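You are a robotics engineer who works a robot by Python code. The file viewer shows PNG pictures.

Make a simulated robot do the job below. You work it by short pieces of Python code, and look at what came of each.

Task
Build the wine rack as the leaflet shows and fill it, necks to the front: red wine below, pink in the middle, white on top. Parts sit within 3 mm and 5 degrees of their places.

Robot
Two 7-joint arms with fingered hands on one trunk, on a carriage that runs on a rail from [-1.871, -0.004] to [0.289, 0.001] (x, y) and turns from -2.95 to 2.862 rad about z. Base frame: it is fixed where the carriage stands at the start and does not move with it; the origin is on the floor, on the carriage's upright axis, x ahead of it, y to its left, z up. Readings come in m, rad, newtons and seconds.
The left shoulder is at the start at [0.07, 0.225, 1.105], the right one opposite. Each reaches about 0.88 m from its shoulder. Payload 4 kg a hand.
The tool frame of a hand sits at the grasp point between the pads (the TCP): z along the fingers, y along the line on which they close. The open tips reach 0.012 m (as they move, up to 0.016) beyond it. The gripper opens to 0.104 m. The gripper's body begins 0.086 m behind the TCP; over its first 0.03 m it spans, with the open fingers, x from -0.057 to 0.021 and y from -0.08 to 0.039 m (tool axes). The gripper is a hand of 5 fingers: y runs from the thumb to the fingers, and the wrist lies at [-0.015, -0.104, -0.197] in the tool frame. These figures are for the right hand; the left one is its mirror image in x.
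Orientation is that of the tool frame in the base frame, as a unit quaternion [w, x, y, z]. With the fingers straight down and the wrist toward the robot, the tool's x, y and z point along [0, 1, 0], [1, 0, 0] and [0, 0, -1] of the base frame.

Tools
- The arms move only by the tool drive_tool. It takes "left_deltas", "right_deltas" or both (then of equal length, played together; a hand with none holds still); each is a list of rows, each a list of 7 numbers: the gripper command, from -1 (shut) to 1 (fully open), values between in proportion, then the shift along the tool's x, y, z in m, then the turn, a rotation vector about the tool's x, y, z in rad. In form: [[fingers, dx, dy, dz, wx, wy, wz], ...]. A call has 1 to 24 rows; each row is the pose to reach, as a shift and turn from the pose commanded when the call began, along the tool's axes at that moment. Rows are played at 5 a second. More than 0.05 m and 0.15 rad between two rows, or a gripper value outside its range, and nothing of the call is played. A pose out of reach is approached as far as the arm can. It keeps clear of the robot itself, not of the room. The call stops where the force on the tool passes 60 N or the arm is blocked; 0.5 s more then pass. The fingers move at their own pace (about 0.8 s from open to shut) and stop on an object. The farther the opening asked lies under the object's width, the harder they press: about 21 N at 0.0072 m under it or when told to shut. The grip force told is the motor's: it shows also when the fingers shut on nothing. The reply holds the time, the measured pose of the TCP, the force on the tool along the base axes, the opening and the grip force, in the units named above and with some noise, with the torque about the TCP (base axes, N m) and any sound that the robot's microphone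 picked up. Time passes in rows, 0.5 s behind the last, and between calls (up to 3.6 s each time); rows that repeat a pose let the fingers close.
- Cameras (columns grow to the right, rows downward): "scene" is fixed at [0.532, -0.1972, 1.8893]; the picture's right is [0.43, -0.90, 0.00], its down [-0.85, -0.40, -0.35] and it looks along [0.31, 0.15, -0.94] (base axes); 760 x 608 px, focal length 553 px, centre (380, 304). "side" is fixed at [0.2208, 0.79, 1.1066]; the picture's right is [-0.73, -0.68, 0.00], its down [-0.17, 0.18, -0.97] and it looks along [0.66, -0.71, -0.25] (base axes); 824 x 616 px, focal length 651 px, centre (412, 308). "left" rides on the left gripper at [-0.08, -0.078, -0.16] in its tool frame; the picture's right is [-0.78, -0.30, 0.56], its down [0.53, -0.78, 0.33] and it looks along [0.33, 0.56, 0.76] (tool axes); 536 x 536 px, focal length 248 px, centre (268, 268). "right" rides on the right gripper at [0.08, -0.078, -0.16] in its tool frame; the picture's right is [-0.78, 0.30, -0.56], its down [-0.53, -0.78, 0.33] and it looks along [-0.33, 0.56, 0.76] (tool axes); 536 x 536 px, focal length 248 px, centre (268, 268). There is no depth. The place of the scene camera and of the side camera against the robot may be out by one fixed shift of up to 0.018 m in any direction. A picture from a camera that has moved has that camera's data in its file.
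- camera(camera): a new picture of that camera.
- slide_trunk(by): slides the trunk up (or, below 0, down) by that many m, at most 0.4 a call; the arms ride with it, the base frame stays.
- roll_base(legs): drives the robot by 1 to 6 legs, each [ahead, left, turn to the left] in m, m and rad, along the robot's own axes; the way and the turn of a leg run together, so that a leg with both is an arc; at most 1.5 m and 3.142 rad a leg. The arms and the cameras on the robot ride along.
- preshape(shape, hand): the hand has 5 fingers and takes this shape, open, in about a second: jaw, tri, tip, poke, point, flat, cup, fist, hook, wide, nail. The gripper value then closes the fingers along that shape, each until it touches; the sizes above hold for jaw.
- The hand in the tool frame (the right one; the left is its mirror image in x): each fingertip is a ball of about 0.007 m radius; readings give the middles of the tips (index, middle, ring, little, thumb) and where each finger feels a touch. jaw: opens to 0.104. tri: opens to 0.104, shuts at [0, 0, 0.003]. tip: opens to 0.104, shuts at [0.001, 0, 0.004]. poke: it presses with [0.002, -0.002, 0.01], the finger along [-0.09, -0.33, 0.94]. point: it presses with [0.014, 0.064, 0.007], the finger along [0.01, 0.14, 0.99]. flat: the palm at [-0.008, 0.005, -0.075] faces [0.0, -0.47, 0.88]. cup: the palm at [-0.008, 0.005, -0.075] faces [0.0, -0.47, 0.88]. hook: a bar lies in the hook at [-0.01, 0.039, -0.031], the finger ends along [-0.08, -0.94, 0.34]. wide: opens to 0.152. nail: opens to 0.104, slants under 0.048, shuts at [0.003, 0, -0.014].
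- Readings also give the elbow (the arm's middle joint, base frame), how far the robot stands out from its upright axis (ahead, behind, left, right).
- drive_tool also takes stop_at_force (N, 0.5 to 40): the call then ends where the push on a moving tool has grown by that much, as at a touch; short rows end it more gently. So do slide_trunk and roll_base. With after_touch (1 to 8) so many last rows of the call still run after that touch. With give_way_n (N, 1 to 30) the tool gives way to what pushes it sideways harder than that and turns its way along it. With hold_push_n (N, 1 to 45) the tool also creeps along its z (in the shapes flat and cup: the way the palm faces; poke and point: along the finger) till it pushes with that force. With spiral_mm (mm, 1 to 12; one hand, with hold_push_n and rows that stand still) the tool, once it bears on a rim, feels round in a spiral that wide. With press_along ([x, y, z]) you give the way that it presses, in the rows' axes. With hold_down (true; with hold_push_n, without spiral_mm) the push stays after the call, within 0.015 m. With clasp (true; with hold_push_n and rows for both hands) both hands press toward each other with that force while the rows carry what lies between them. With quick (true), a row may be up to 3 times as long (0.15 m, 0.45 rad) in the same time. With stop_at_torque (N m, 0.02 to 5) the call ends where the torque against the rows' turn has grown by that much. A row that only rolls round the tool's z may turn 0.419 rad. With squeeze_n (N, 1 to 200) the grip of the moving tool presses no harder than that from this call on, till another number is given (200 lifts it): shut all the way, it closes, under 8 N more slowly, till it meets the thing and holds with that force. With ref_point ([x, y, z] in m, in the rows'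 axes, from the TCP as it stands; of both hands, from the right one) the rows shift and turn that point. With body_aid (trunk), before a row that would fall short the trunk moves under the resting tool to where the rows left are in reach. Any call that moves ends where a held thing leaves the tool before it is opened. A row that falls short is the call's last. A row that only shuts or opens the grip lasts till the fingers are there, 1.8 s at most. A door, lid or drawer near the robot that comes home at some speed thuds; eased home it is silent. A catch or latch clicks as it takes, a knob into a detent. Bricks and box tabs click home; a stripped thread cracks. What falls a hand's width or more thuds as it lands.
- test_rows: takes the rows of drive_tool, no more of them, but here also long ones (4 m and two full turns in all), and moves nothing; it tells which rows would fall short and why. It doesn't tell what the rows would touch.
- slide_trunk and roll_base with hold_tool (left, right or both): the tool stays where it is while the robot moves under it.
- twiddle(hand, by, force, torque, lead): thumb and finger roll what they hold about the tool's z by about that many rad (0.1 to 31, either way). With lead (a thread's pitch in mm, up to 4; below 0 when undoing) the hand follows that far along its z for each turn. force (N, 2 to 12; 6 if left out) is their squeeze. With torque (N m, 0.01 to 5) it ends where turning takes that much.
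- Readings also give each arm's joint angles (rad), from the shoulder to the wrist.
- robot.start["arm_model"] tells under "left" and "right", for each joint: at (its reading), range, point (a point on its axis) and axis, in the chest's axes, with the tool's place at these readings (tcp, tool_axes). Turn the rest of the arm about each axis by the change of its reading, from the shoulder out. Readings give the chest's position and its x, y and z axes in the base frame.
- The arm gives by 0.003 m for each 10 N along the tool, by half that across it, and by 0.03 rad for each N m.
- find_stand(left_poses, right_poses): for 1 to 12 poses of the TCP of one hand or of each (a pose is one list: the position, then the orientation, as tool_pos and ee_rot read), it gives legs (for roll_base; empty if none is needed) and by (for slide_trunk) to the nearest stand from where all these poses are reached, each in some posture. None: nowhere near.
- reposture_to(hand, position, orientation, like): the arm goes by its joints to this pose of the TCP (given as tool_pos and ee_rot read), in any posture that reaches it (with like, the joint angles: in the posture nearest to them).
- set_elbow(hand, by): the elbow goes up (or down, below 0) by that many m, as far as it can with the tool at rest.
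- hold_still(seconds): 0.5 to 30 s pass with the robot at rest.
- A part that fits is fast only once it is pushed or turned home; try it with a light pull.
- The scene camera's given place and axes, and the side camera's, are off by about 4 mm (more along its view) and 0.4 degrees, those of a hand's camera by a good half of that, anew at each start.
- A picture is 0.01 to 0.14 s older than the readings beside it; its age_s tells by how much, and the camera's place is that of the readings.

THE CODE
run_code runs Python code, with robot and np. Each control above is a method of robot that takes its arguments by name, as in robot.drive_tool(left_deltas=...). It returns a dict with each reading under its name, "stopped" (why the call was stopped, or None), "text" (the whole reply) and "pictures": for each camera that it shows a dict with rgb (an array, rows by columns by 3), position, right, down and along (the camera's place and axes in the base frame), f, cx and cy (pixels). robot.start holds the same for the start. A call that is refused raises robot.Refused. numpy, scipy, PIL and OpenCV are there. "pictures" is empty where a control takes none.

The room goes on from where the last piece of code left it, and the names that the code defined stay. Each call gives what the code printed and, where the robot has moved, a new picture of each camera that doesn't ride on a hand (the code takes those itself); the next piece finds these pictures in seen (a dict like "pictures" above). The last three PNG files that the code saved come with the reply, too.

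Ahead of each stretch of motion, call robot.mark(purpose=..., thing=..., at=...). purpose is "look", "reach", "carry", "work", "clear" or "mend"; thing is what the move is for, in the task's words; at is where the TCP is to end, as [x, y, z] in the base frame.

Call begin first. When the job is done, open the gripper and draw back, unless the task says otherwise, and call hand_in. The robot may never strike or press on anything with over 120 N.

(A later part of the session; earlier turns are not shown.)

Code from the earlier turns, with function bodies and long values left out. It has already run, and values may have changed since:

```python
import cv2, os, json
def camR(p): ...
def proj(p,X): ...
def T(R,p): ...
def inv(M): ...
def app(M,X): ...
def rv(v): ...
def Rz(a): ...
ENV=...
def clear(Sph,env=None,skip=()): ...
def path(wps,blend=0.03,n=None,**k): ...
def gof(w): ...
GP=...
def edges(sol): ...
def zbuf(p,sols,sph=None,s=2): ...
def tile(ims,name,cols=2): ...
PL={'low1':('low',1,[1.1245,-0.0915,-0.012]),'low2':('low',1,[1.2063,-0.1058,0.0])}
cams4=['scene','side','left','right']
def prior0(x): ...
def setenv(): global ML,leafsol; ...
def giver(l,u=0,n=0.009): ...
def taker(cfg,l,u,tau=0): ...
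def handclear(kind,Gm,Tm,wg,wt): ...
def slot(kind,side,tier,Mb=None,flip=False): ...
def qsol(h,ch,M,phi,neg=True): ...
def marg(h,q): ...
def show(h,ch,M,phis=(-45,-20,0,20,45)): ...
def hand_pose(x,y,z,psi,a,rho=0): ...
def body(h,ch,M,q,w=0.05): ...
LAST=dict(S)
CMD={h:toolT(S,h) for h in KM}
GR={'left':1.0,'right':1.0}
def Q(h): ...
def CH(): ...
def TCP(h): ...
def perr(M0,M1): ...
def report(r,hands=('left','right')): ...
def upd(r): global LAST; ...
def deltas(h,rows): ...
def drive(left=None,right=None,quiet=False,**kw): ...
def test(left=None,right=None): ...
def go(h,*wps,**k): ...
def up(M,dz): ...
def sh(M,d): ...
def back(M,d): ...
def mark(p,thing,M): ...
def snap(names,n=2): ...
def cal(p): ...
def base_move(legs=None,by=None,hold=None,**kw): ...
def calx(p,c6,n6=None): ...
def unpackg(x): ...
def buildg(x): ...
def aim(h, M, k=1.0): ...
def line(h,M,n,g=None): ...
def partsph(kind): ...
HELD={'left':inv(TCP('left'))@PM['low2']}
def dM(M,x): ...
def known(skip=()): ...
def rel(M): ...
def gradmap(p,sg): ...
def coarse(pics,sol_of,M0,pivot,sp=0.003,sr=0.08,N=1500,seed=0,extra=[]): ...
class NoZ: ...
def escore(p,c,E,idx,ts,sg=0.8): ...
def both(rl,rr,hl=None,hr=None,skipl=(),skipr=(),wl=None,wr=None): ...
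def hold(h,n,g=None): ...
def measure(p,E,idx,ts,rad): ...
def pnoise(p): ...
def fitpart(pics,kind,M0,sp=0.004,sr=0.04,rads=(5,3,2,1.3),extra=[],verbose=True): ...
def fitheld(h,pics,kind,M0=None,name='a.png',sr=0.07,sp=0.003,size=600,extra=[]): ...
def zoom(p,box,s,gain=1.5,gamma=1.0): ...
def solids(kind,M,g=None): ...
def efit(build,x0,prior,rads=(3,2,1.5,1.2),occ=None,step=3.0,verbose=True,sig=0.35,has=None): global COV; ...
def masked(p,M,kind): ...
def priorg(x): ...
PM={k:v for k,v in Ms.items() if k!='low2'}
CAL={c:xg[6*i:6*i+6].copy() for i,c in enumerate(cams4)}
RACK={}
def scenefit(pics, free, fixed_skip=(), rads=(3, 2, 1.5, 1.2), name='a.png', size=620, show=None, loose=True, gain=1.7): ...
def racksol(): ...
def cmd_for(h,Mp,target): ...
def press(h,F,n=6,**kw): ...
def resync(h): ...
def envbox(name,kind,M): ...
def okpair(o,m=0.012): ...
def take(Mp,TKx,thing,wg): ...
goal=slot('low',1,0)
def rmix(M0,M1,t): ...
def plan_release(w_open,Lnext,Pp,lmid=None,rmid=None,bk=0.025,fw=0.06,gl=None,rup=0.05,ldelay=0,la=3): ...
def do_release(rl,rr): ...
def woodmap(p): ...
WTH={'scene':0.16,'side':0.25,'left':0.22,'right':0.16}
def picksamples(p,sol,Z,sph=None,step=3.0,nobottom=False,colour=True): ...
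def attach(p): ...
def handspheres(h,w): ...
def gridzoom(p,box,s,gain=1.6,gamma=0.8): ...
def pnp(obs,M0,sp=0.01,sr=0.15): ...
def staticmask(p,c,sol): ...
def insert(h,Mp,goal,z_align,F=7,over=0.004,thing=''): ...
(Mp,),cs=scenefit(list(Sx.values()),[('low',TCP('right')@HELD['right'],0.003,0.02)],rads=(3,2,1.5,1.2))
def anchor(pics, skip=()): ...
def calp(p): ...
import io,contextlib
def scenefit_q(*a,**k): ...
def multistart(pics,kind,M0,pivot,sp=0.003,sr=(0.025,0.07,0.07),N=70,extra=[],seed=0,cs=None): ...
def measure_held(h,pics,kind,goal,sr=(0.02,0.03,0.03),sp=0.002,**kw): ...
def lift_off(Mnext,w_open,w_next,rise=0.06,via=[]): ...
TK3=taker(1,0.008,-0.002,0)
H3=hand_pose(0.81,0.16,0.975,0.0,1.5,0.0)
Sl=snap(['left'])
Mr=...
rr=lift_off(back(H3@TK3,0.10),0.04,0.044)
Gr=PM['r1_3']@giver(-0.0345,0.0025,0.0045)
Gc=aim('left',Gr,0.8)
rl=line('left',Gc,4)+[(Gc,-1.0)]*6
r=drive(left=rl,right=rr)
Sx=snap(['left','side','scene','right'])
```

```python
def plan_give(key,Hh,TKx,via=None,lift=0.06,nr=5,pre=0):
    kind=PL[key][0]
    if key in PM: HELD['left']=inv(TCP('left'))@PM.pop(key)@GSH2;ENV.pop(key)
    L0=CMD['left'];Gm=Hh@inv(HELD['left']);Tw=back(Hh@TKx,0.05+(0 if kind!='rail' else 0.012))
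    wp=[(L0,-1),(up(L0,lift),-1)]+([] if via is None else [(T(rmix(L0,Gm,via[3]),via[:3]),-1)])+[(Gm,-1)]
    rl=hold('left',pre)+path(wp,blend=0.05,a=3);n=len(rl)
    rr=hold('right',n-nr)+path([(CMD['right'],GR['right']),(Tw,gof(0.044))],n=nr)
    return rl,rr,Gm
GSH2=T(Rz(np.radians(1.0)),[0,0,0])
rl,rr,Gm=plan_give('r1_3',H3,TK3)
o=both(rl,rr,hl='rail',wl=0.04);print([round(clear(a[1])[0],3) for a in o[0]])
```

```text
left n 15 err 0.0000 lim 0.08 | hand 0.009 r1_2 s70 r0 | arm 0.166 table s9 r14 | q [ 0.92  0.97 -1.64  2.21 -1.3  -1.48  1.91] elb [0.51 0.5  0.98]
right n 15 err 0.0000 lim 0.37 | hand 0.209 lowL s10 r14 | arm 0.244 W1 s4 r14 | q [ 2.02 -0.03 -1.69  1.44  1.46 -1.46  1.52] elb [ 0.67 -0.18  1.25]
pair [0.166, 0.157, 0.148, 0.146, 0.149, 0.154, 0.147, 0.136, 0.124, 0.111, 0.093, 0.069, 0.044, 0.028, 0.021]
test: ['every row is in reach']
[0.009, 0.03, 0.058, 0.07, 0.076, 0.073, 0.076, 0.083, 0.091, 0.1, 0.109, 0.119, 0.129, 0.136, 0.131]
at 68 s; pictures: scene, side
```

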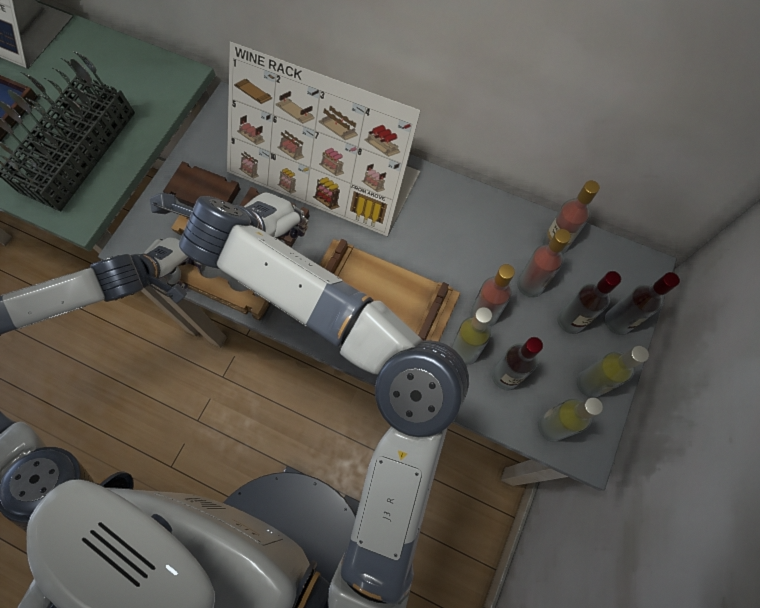

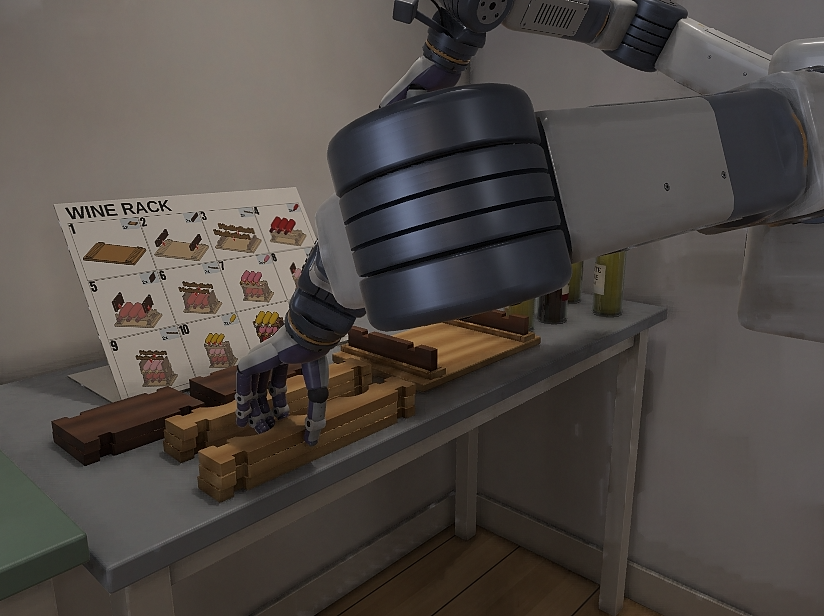

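```python
H3=hand_pose(0.84,0.16,0.975,0.0,1.5,0.0)
mark('carry','first rail',H3@inv(HELD['left']))
L0=CMD['left'];r=drive(left=[(up(L0,z),-1) for z in(0.005,0.016,0.03)])
Sx=snap(['left','side']);Mp=fitheld('left',list(Sx.values()),'rail',sr=(0.03,0.06,0.05),size=750)
```

```text
t 69.5 stopped: None | base [0.2868, -0.0005, 0.038] z 1.1044
  * left_touch : [[-0.0063, 0.0204, 0.0039], [0.0086, 0.019, 0.0052], None, None, [-0.0008, -0.0219, 0.0033]]
  * left joints allow a turn about the tool's z of : [3.491, -2.269]
  left [0.7763, 0.3883, 0.8251] err [-2.2 -0.9 -0.   3.6  2.1  3.7] F [-0.1, -0.5, -1.0] Tq [0.05, 0.0, 0.01] open 0.0341 grip 20.9 
     q [ 1.29  1.42 -1.52  2.06  0.94 -0.92  0.87] elb [0.4039, 0.5641, 1.0822] sw 5
multi [  2.   -0.6   0.2  47.5   9.4 -45.6] [0.89 0.86 0.56 0.5  0.45 0.4  0.37 0.34 0.33]
fit: [(278, 0.08), (182, 0.11)]
  moved [-0.2 -0.   0.3  0.   3.5  1. ] sd [0.9 0.8 0.7 1.5 4.3 2.5]
  change in part frame [ 0.4  0.2 -1.1 -0.6  2.8 -2.5]
at 70 s; pictures: scene, side, a.png
```

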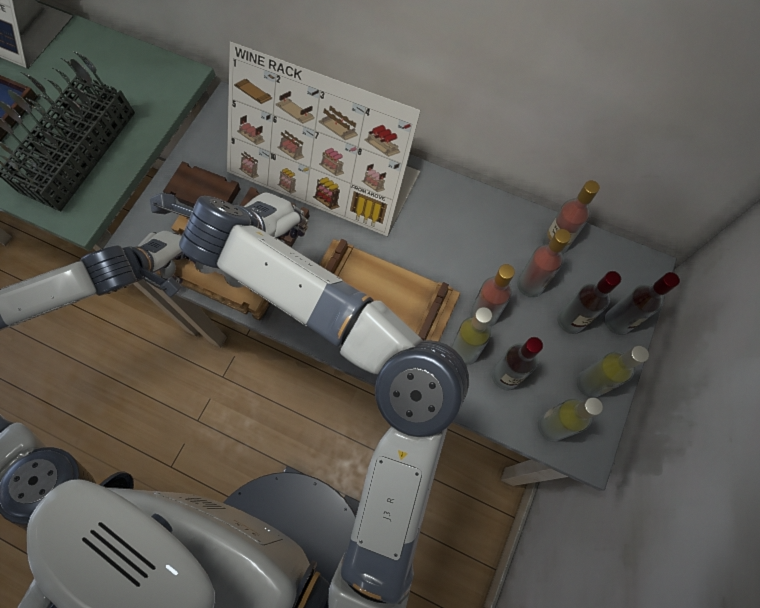

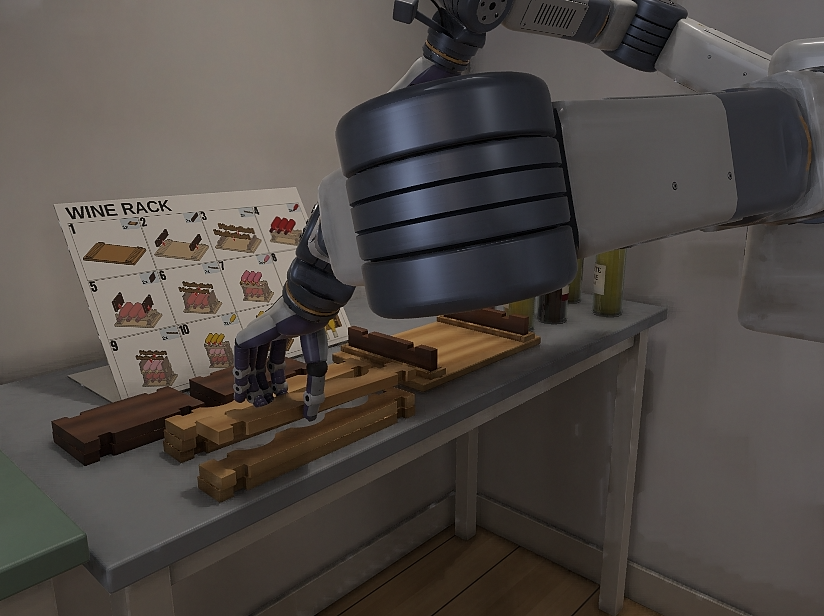

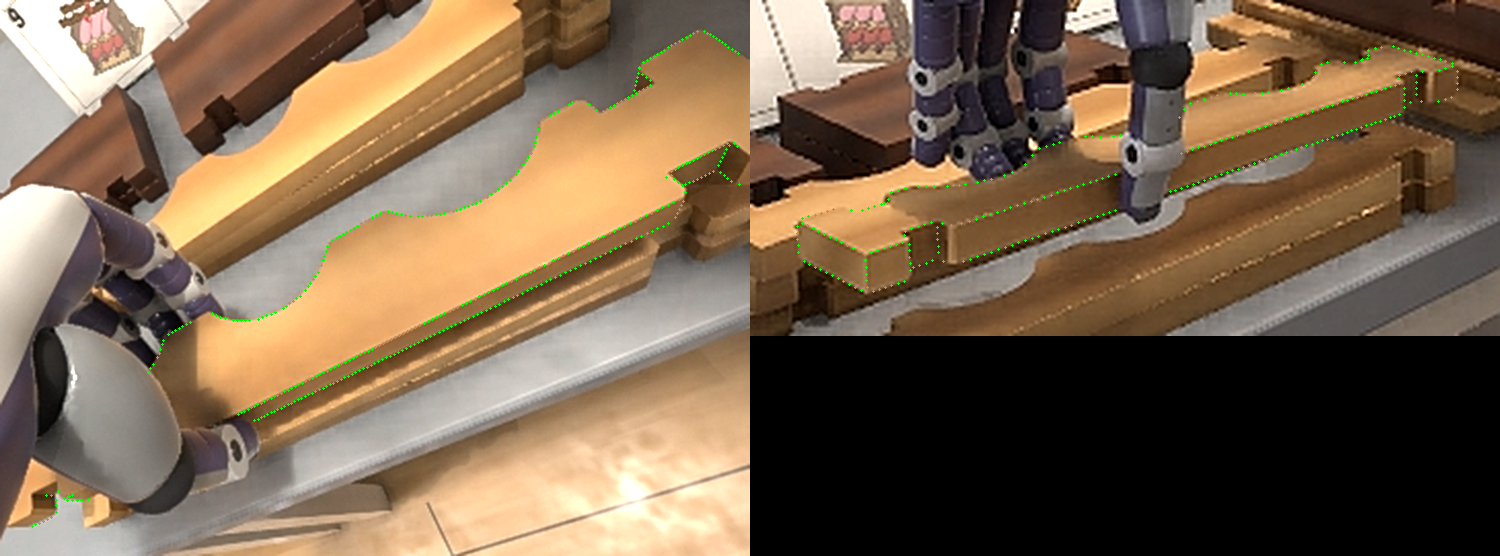

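```python
rl,rr,Gm=plan_give('r1_3',H3,TK3,via=[0.83,0.32,0.91,0.45],lift=0.03)
o=both(rl,rr,hl='rail',wl=0.04);print([round(clear(a[1])[0],3) for a in o[0]])
def okall(o,mp=0.012,ml=0.12): return okpair(o,mp) and min(marg('left',a[0]) for a in o[0])>ml and min(marg('right',a[0]) for a in o[1])>ml
if okall(o):
    r=drive(left=rl,right=rr)
    Sx=snap(cams4);Mp=fitheld('left',[Sx[c] for c in cams4],'rail',sr=(0.04,0.06,0.06))
```

```text
left n 14 err 0.0000 lim 0.21 | hand 0.032 r1_2 s108 r0 | arm 0.142 r1_2 s9 r13 | q [ 0.89  0.94 -1.55  2.11 -1.3  -1.39  2.03] elb [0.51 0.5  0.97]
right n 14 err 0.0000 lim 0.36 | hand 0.209 lowL s10 r13 | arm 0.237 W1 s4 r13 | q [ 2.   -0.04 -1.7   1.34  1.45 -1.44  1.43] elb [ 0.68 -0.17  1.24]
pair [0.154, 0.148, 0.145, 0.143, 0.143, 0.143, 0.138, 0.124, 0.111, 0.093, 0.071, 0.051, 0.033, 0.025]
test: ['every row is in reach']
[0.032, 0.051, 0.063, 0.073, 0.07, 0.072, 0.076, 0.085, 0.095, 0.106, 0.117, 0.124, 0.111, 0.105]
t 72.7 stopped: None | base [0.2868, -0.0005, 0.038] z 1.1047
  * left_touch : [[-0.0068, 0.0205, 0.004], [0.009, 0.0195, 0.0044], None, None, [0.0002, -0.0216, 0.0027]]
  * left joints allow a turn about the tool's z of : [4.712, -2.967]
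  * right joints allow a turn about the tool's z of : [0.698, -2.269]
  left [0.8359, 0.1945, 0.9755] err [-1.1 -1.4 -1.6  4.9  6.7 -0.4] F [-0.1, 0.2, -0.7] Tq [0.04, -0.01, -0.03] open 0.0336 grip 21.3 
     q [ 0.92  0.94 -1.58  2.12 -1.29 -1.4   2.02] elb [0.5064, 0.4973, 0.9713] sw -3
  right [0.8464, 0.1519, 1.0346] err [ 2.2 -0.1 -0.2 -1.1  1.3  8.5] F [-0.2, 0.7, -0.2] Tq [0.03, 0.01, 0.02] open 0.0441 grip 0.1 
     q [ 1.95 -0.04 -1.64  1.32  1.39 -1.48  1.41] elb [0.6782, -0.1757, 1.2261] sw 17
multi [ -4.    1.1  -0.5   2.8  18.1 -27.3] [0.74 0.7  0.62 0.6  0.57 0.53 0.47 0.41 0.3 ]
fit: [(0, None), (75, 0.19), (284, 0.26), (141, 0.15)]
  moved [  2.2  -1.   -0.5   3.  -21.3  -4.5] sd [0.7 0.7 0.6 1.8 4.6 2.1]
  change in part frame [-0.  -1.3  2.7  0.2 -1.8 -0.5]
at 73 s; pictures: scene, side, a.png
```

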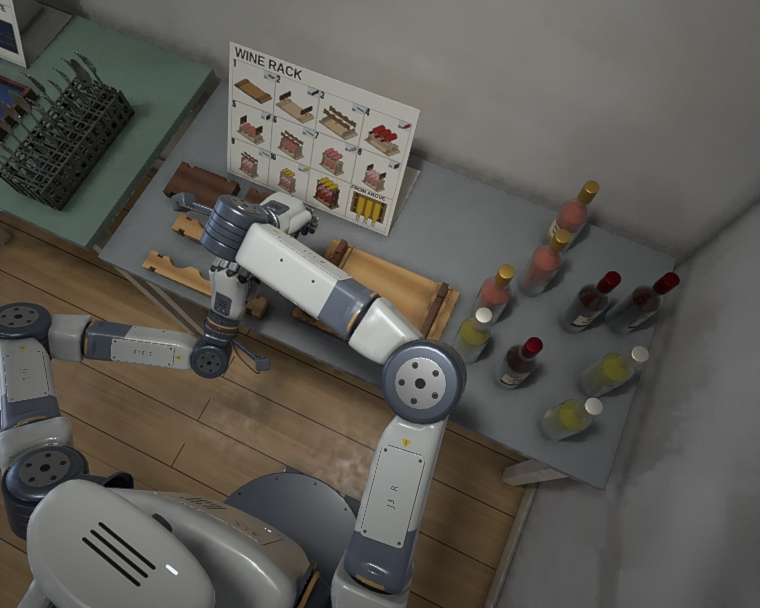

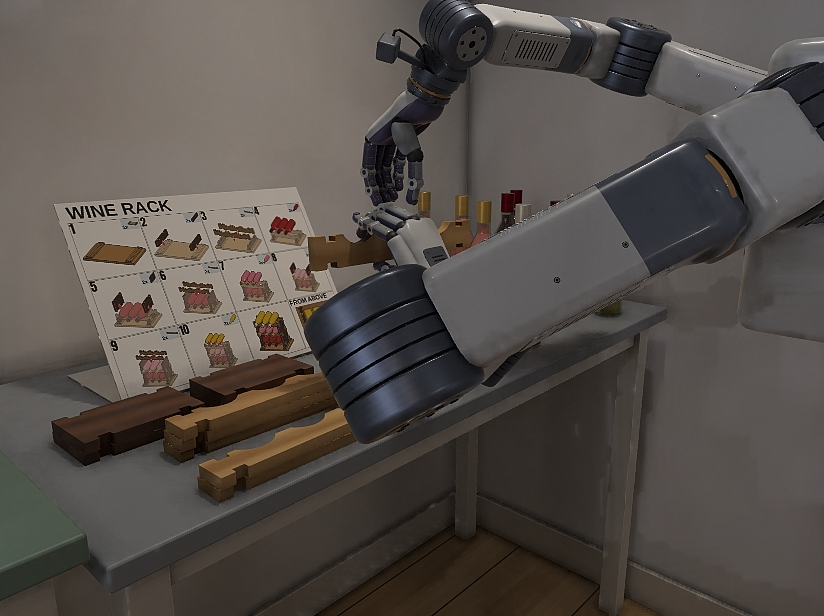

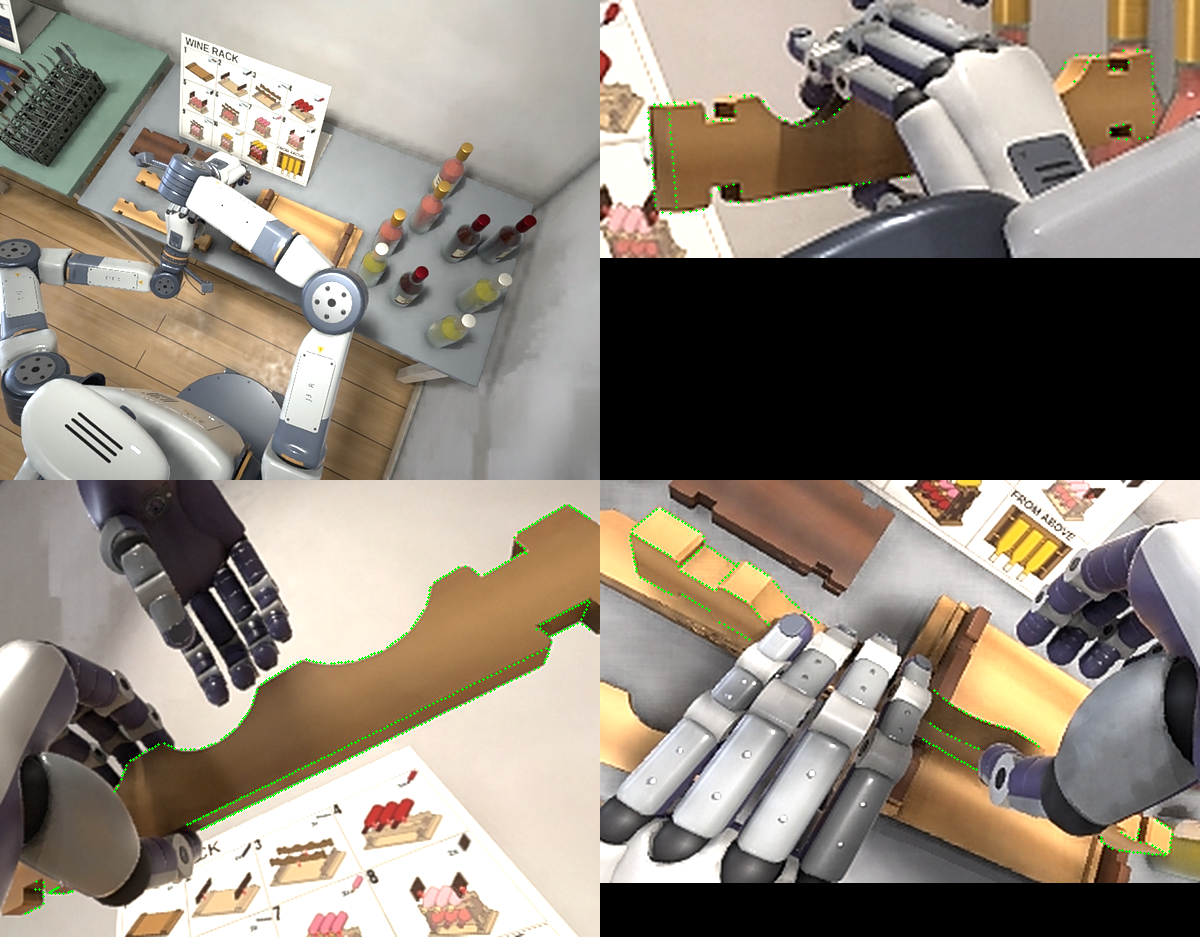

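```python
def release_left(w):
    r=drive(left=[(CMD['left'],gof(w))],quiet=True);print('released: left',r['left_opening'],'right',r['right_opening'],r['right_grip_force'],r.get('right_touch'));HELD.pop('left',None);return r
def grip_ok(h,n=2):
    t=LAST.get(h+'_touch');return bool(t) and t[4] is not None and sum(x is not None for x in t[:4])>=n and LAST[h+'_grip_force']>12
r=take(Mp,TK3,'first rail',0.036)
if grip_ok('right'):
    r=release_left(0.066)
    Sx=snap(cams4);Mp=fitheld('right',[Sx[c] for c in('side','left','right')],'rail',sr=(0.03,0.07,0.06))
```

```text
hand gap 0.015 corr [  7.    1.9  14.7 -12.1  -2.1  40.6]
t 76.2 stopped: None | base [0.2868, -0.0005, 0.038] z 1.1044
  * left_mean force : [0.67, 0.02, -0.84]
  * left_touch : [[-0.006, 0.0202, 0.0037], [0.0075, 0.0202, 0.0036], None, None, [0.0007, -0.0217, 0.0034]]
  * right_mean force : [-0.69, 0.02, 0.28]
  * right_touch : [[0.0056, 0.0043, 0.0043], [-0.0109, 0.0035, 0.0035], [-0.027, 0.0004, 0.002], [-0.0417, 0.0006, -0.012], [-0.0003, -0.0113, 0.0024]]
  * right joints allow a turn about the tool's z of : [0.873, -2.443]
  right [0.8352, 0.1506, 0.9703] err [ 1.  -0.2  0.1  4.3  3.1 10.6] F [-1.1, -0.9, 0.5] Tq [0.05, 0.0, 0.06] open 0.0057 grip 21.3 
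     q [ 1.82 -0.02 -1.66  1.43  1.26 -1.48  1.55] elb [0.6946, -0.1799, 1.1864] sw 13
  left 0.0339 21.0 [1.9, 0.9, -1.2]
released: left 0.0668 right 0.006 20.9 [[0.0084, 0.0045, 0.0042], [-0.0103, 0.0026, 0.003], [-0.0269, 0.0008, -0.0006], [-0.041, -0.0013, -0.0123], [0.0019, -0.0099, 0.0028]]
multi [ -0.8   1.6   0.4 -15.3  26.4 -88.8] [0.86 0.83 0.62 0.55 0.48 0.41 0.38 0.33 0.3 ]
fit: [(86, 0.15), (298, 0.25), (152, 0.2)]
  moved [ -1.    0.2  -0.5   7.5  -8.  -15.5] sd [0.6 0.7 0.6 1.7 4.1 2.1]
  change in part frame [-1.6 -0.3  1.1 -1.  -6.   0. ]
at 78 s; pictures: scene, side, a.png
```

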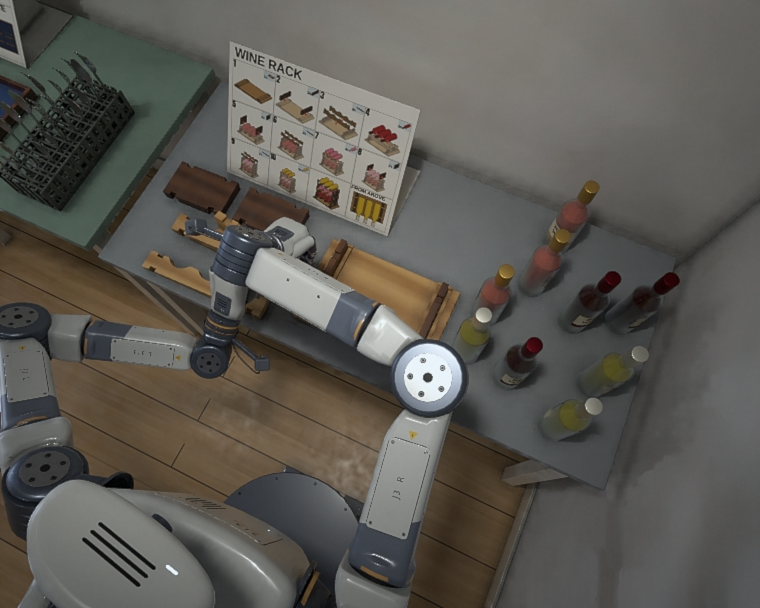

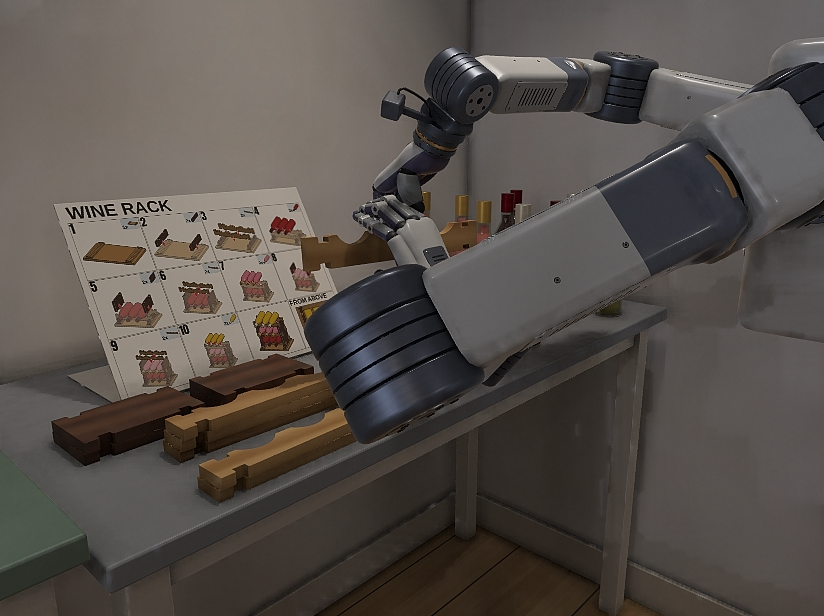

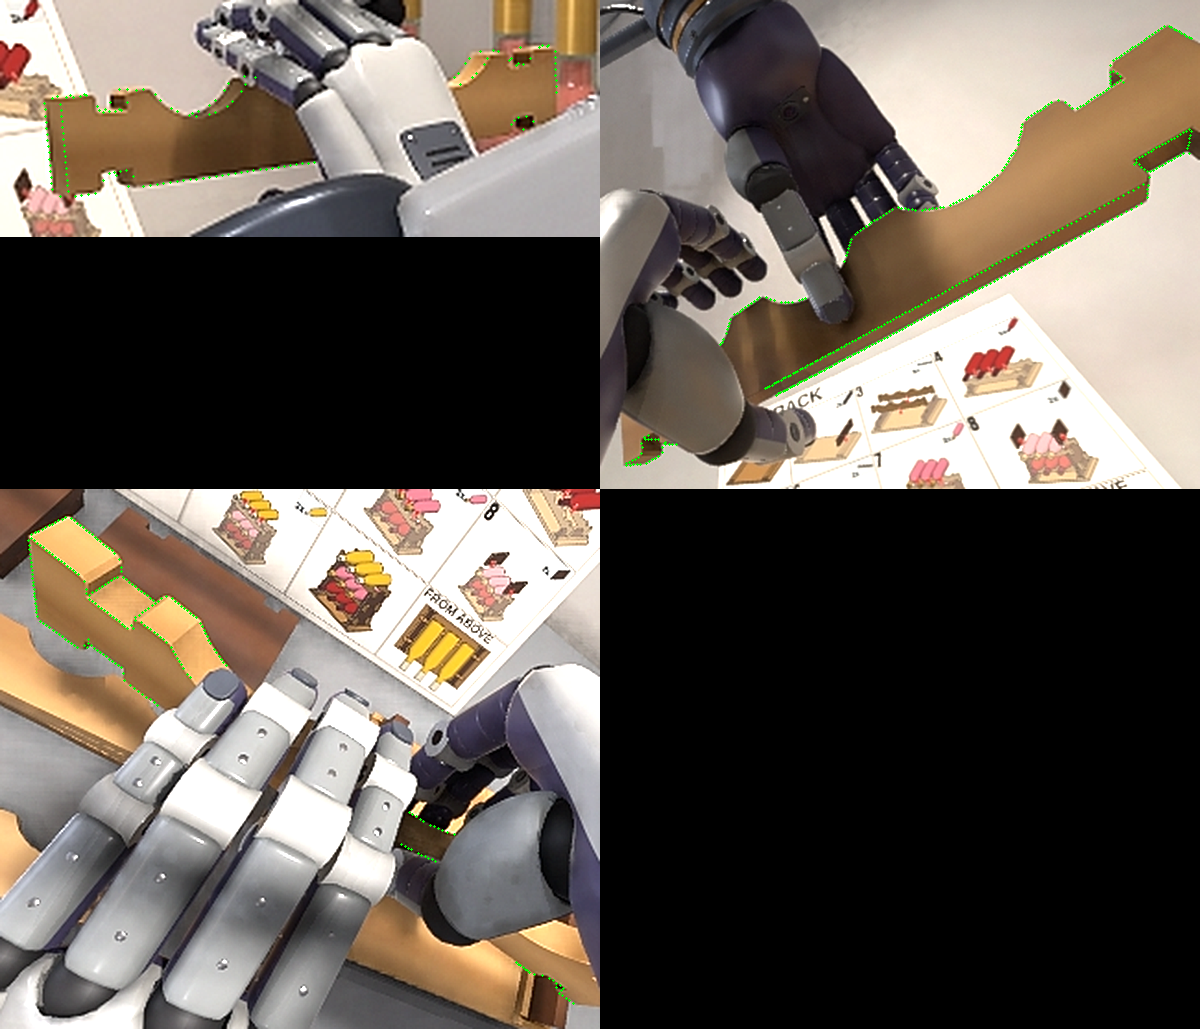

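```python
def goal_on(kind,a,b,side):
    # seat for a part on the two parts a, b (names in RACK), in their notches at 'side'
    ka,Ma=RACK[a];kb,Mb_=RACK[b];nom=[]
    for k,M in((ka,Ma),(kb,Mb_)):
        s=GP['sy'] if k=='rail' else GP['sx'];c=[app(M,[e*s,GP[k+'H']/2-GP['nd'],0]) for e in(-1,1)];ax=0 if kind=='rail' else 1
        nom.append(max(c,key=lambda v:v[ax]*side))
    if kind=='rail': p0,p1=sorted(nom,key=lambda v:-v[1])
    else: p0,p1=sorted(nom,key=lambda v:v[0])
    L=p1-p0;L[2]=0;L/=np.linalg.norm(L);U=np.array([0,0,1.]);return T(np.c_[L,U,np.cross(L,U)],(p0+p1)/2+U*(GP[kind+'H']/2-GP['nd']))
goal=goal_on('rail','lowL','lowR',1);print(rel(inv(slot('rail',1,0))@goal))
Gr=PM['r1_2']@giver(-0.0345,0.0025,0.0045);Pp=up(goal,0.03)@inv(HELD['right'])
rl,rr=plan_release(0.066,up(Gr,0.04),Pp,lmid=[0.82,0.32,0.90],gl=gof(0.068),fw=0.05,rup=0.04)
o=both(rl,rr,hr='rail',wr=0.014);print([round(clear(a[1])[0],3) for a in o[1]])
```

```text
[ 0.3  0.8 -0.2  0.  -0.   0. ]
left n 16 err 0.0000 lim 0.20 | hand 0.031 r1_2 s40 r15 | arm 0.151 r1_2 s9 r0 | q [ 1.31  1.42 -1.56  2.07  0.92 -0.9   0.88] elb [0.4  0.56 1.09]
right n 16 err 0.0000 lim 0.37 | hand 0.012 lowR s105 r7 | arm 0.081 W1 s8 r7 | q [ 1.62  0.38 -1.83  1.5   0.99 -1.06  1.28] elb [ 0.69 -0.32  1.12]
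pair [0.018, 0.034, 0.067, 0.078, 0.108, 0.148, 0.172, 0.184, 0.192, 0.201, 0.21, 0.222, 0.235, 0.236, 0.237, 0.237]
test: ['every row is in reach']
[0.135, 0.131, 0.114, 0.095, 0.076, 0.054, 0.027, 0.012, 0.012, 0.012, 0.012, 0.012, 0.012, 0.012, 0.012, 0.012]
at 78 s; pictures: scene, side
```

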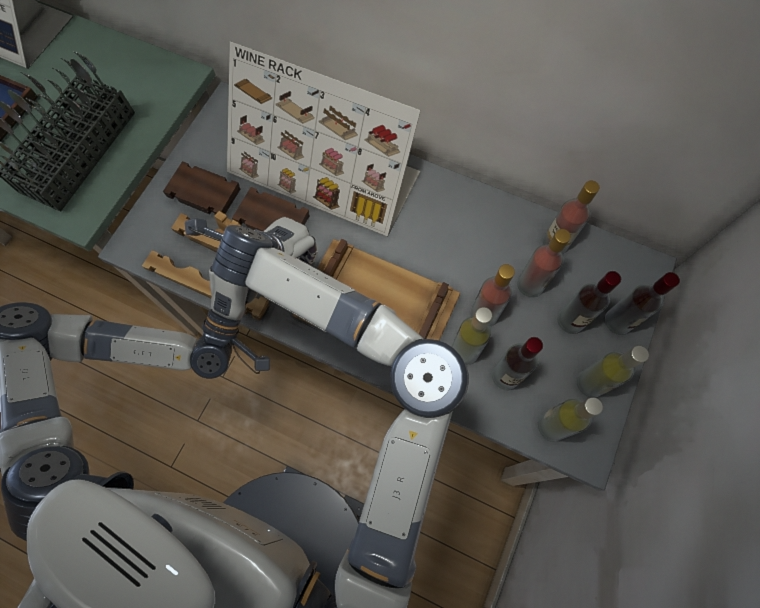

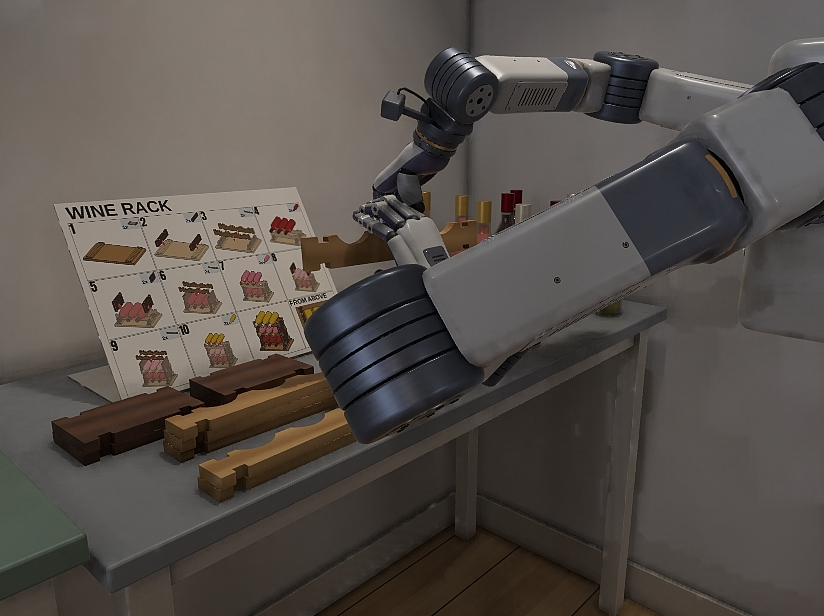

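```python
def plan_release(w_open,Lnext,Pp,lmid=None,rmid=None,bk=0.025,fw=0.05,gl=None,rup=0.04,ldelay=0,la=3,v=0.032):
    L0=CMD['left'];g=gof(w_open);gl=g if gl is None else gl;Lb=back(L0,bk)
    lm=T(rmix(L0,Lnext,0.5),(Lb[:3,3]+Lnext[:3,3])/2+[0.0,0.02,0.0] if lmid is None else lmid)
    rl=path([(L0,g),(Lb,g)],n=2,a=0,b=0)+[(Lb,g)]*ldelay+path([(Lb,g),(lm,gl),(Lnext,gl)],blend=0.05,a=la)
    R0=CMD['right'];wp=[(R0,-1),(sh(R0,L0[:3,2]*fw),-1)]+([] if rmid is None else [(T(rmix(R0,Pp,rmid[3]),rmid[:3]),-1)])+[(up(Pp,rup),-1),(Pp,-1)]
    rr=path(wp,blend=0.04,a=1,b=3,v=v)
    return rl,rr
rl,rr=plan_release(0.066,up(Gr,0.04),Pp,lmid=[0.82,0.32,0.90],gl=gof(0.068))
o=both(rl,rr,hr='rail',wr=0.014)
if okall(o):
    mark('carry','first rail',goal@inv(HELD['right']));r=drive(left=rl,right=rr)
    Sx=snap(cams4);Mp=measure_held('right',[Sx[c] for c in cams4],'rail',goal,size=750)
```

```text
left n 16 err 0.0000 lim 0.20 | hand 0.031 r1_2 s40 r15 | arm 0.151 r1_2 s9 r0 | q [ 1.31  1.42 -1.56  2.07  0.92 -0.9   0.88] elb [0.4  0.56 1.09]
right n 16 err 0.0000 lim 0.37 | hand 0.012 lowR s105 r10 | arm 0.081 W1 s8 r10 | q [ 1.62  0.38 -1.83  1.5   0.99 -1.06  1.28] elb [ 0.69 -0.32  1.12]
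pair [0.018, 0.034, 0.065, 0.074, 0.092, 0.102, 0.127, 0.16, 0.184, 0.199, 0.21, 0.222, 0.235, 0.236, 0.237, 0.237]
test: ['every row is in reach']
t 81.4 stopped: None | base [0.2868, -0.0005, 0.038] z 1.1071
  * right_touch : [[0.0085, 0.0041, 0.0034], [-0.0099, 0.0027, 0.0043], [-0.0269, 0.0005, 0.0011], [-0.0403, -0.0004, -0.0132], [0.0004, -0.0099, 0.0024]]
  * left joints allow a turn about the tool's z of : [3.491, -2.269]
  * right joints allow a turn about the tool's z of : [1.745, -1.92]
  left [0.772, 0.3889, 0.8233] err [-4.1  0.   0.1  7.   1.6  0.2] F [0.2, -1.2, 0.0] Tq [0.0, -0.01, -0.02] open 0.0673 grip 0.0 
     q [ 1.23  1.42 -1.48  2.07  0.91 -0.91  0.88] elb [0.4014, 0.565, 1.0854] sw 5
  right [0.9465, -0.0119, 0.8462] err [ 1.2  0.8 -0.6  2.1  5.   4.4] F [-0.1, 1.0, 0.3] Tq [0.0, 0.01, -0.02] open 0.0042 grip 21.6 
     q [ 1.62  0.37 -1.83  1.49  0.99 -1.05  1.27] elb [0.6937, -0.3151, 1.1141] sw 12
multi [-1.6 -1.  -1.8 -1.  -5.1 28.2] [0.8  0.79 0.79 0.79 0.79 0.76 0.38 0.35 0.34]
fit: [(697, 0.13), (1078, 0.25), (872, 0.21), (1031, 0.21)]
  obj 0 rail moved [ -0.   -0.1   0.5  -2.6 -11.9  -0.1] sd [0.2 0.2 0.3 2.9 3.  1.4]
  pic shifts [[0.1, -0.0, -0.2, 0.1, -0.0, -0.2], [0.1, -0.1, 0.2, -0.2, 0.3, 0.1], [-0.4, -0.5, 0.3, 1.5, -0.9, 1.2], [0.1, 0.5, -0.1, 0.9, 0.9, 0.1]]
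  in-hand change [ 1.1 -1.3  1.9  1.   1.6  0.2]  part vs goal [ 0.3 28.1  0.8  0.7  1.9  0.1]
at 81 s; pictures: scene, side, a.png
```

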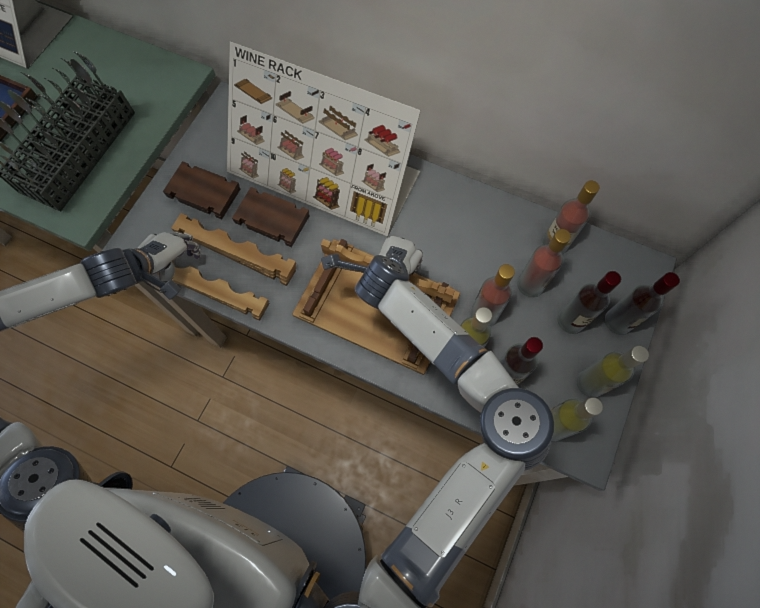

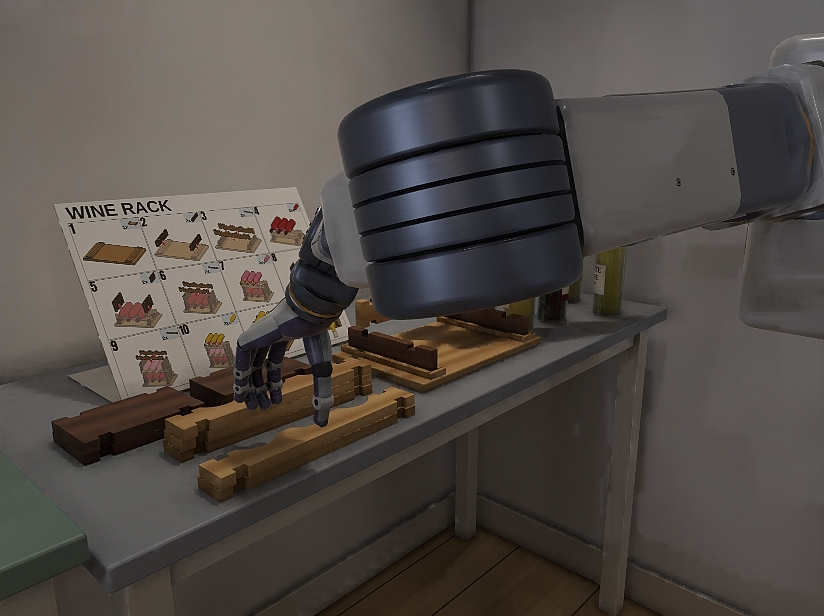

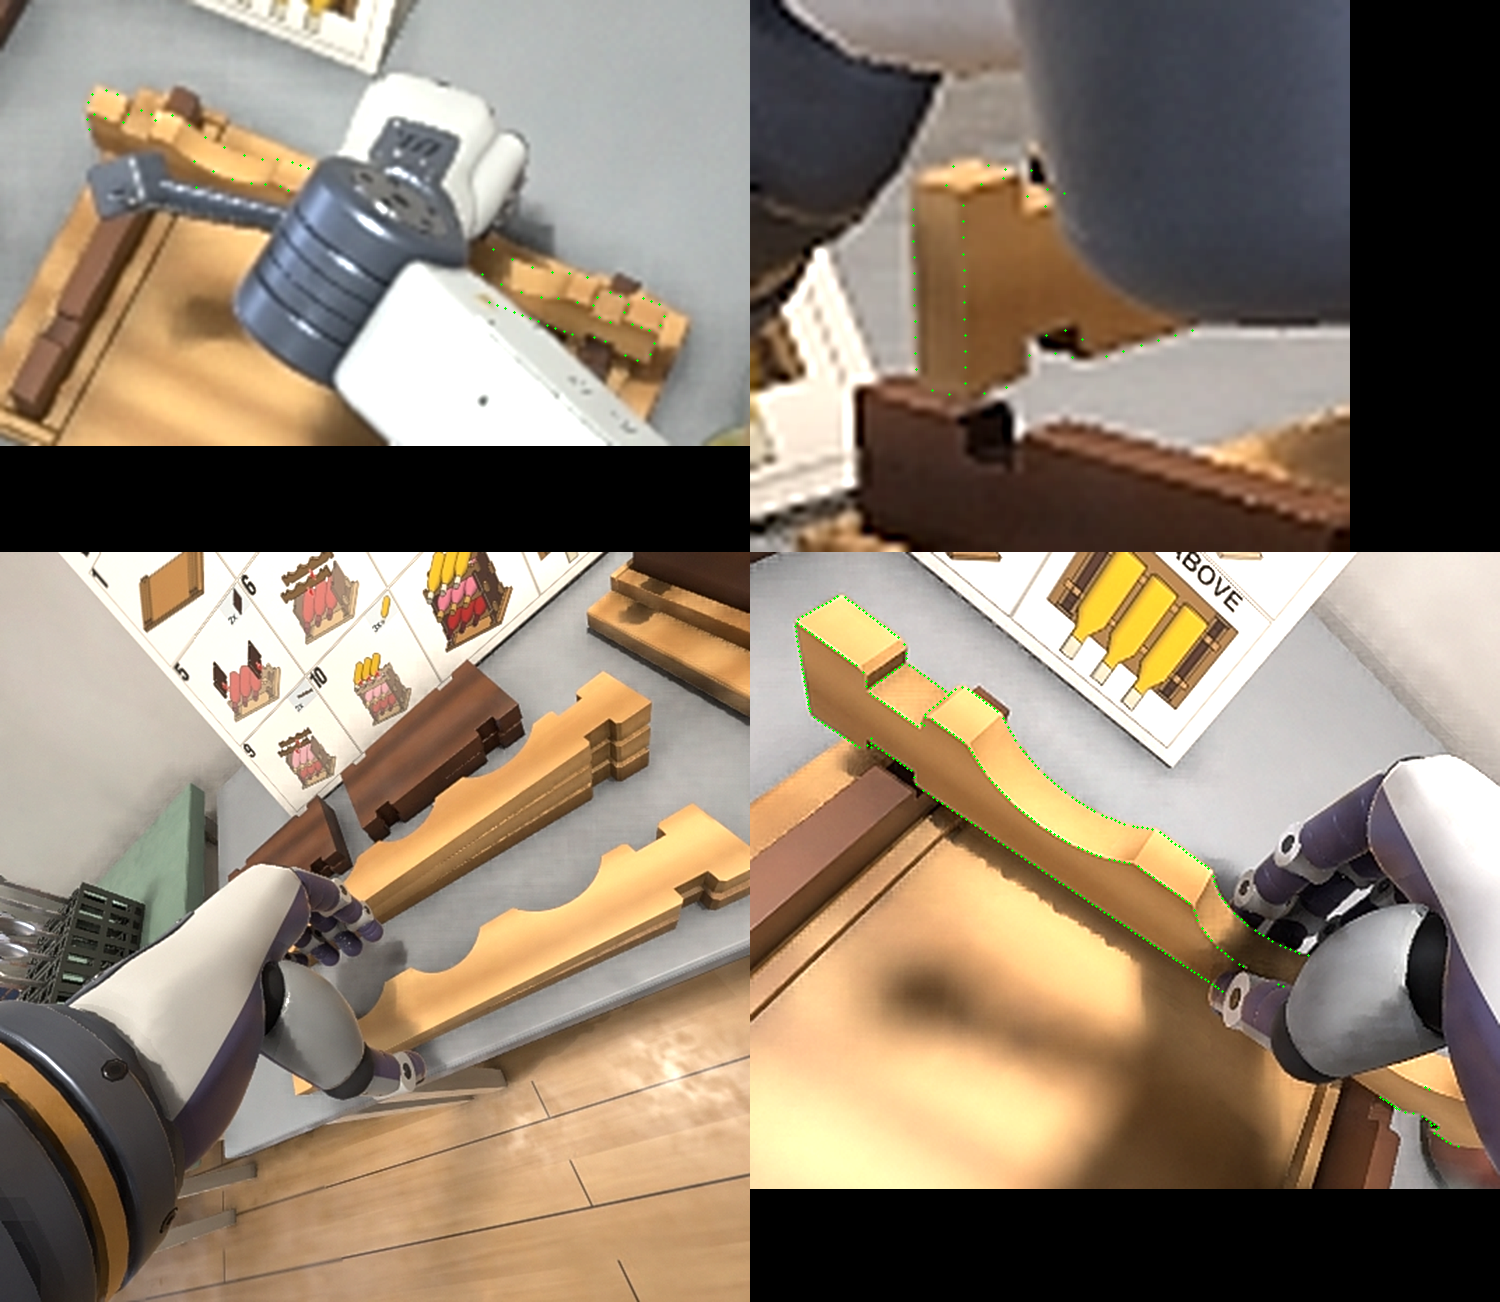

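```python
r=drive(right=line('right',cmd_for('right',Mp,up(goal,0.0195)),2))
Sx=snap(['scene','side','right']);Mp=measure_held('right',list(Sx.values()),'rail',goal,sr=(0.01,0.015,0.01),sp=0.001,size=750)
```

```text
t 82.3 stopped: None | base [0.2868, -0.0005, 0.038] z 1.1071
  * right_touch : [[0.0096, 0.0042, 0.0036], [-0.009, 0.0031, 0.0044], [-0.0271, 0.0026, 0.0006], [-0.0406, 0.0015, -0.0126], [-0.0001, -0.0099, 0.0029]]
  * right joints allow a turn about the tool's z of : [1.745, -1.92]
  right [0.9465, -0.0119, 0.8368] err [ 0.7  0.5 -1.3  4.5  0.5 -0. ] F [-0.5, 0.3, -0.5] Tq [0.03, 0.04, 0.0] open 0.0041 grip 20.9 
     q [ 1.6   0.36 -1.83  1.47  0.98 -1.06  1.3 ] elb [0.6974, -0.3114, 1.1111] sw 12
multi [ 0.3  0.3  0.  -0.7  4.2 13.3] [0.79 0.79 0.79 0.79 0.79 0.79 0.79 0.79 0.79]
fit: [(695, 0.13), (1085, 0.25), (1008, 0.21)]
  obj 0 rail moved [ 0.2  0.  -0.1  0.8  1.7  0.5] sd [0.2 0.1 0.4 3.1 3.1 1.5]
  pic shifts [[0.1, 0.0, -0.2, 0.1, -0.0, -0.2], [0.1, -0.1, 0.2, -0.2, 0.3, 0.1], [-0.3, 0.3, 1.0, 0.9, 0.4, 0.6]]
  in-hand change [-0.3 -0.1 -0.4 -0.3  0.8 -0. ]  part vs goal [-0.1 18.7  0.1 -0.1  0.5 -0.1]
at 82 s; pictures: scene, side, a.png
```

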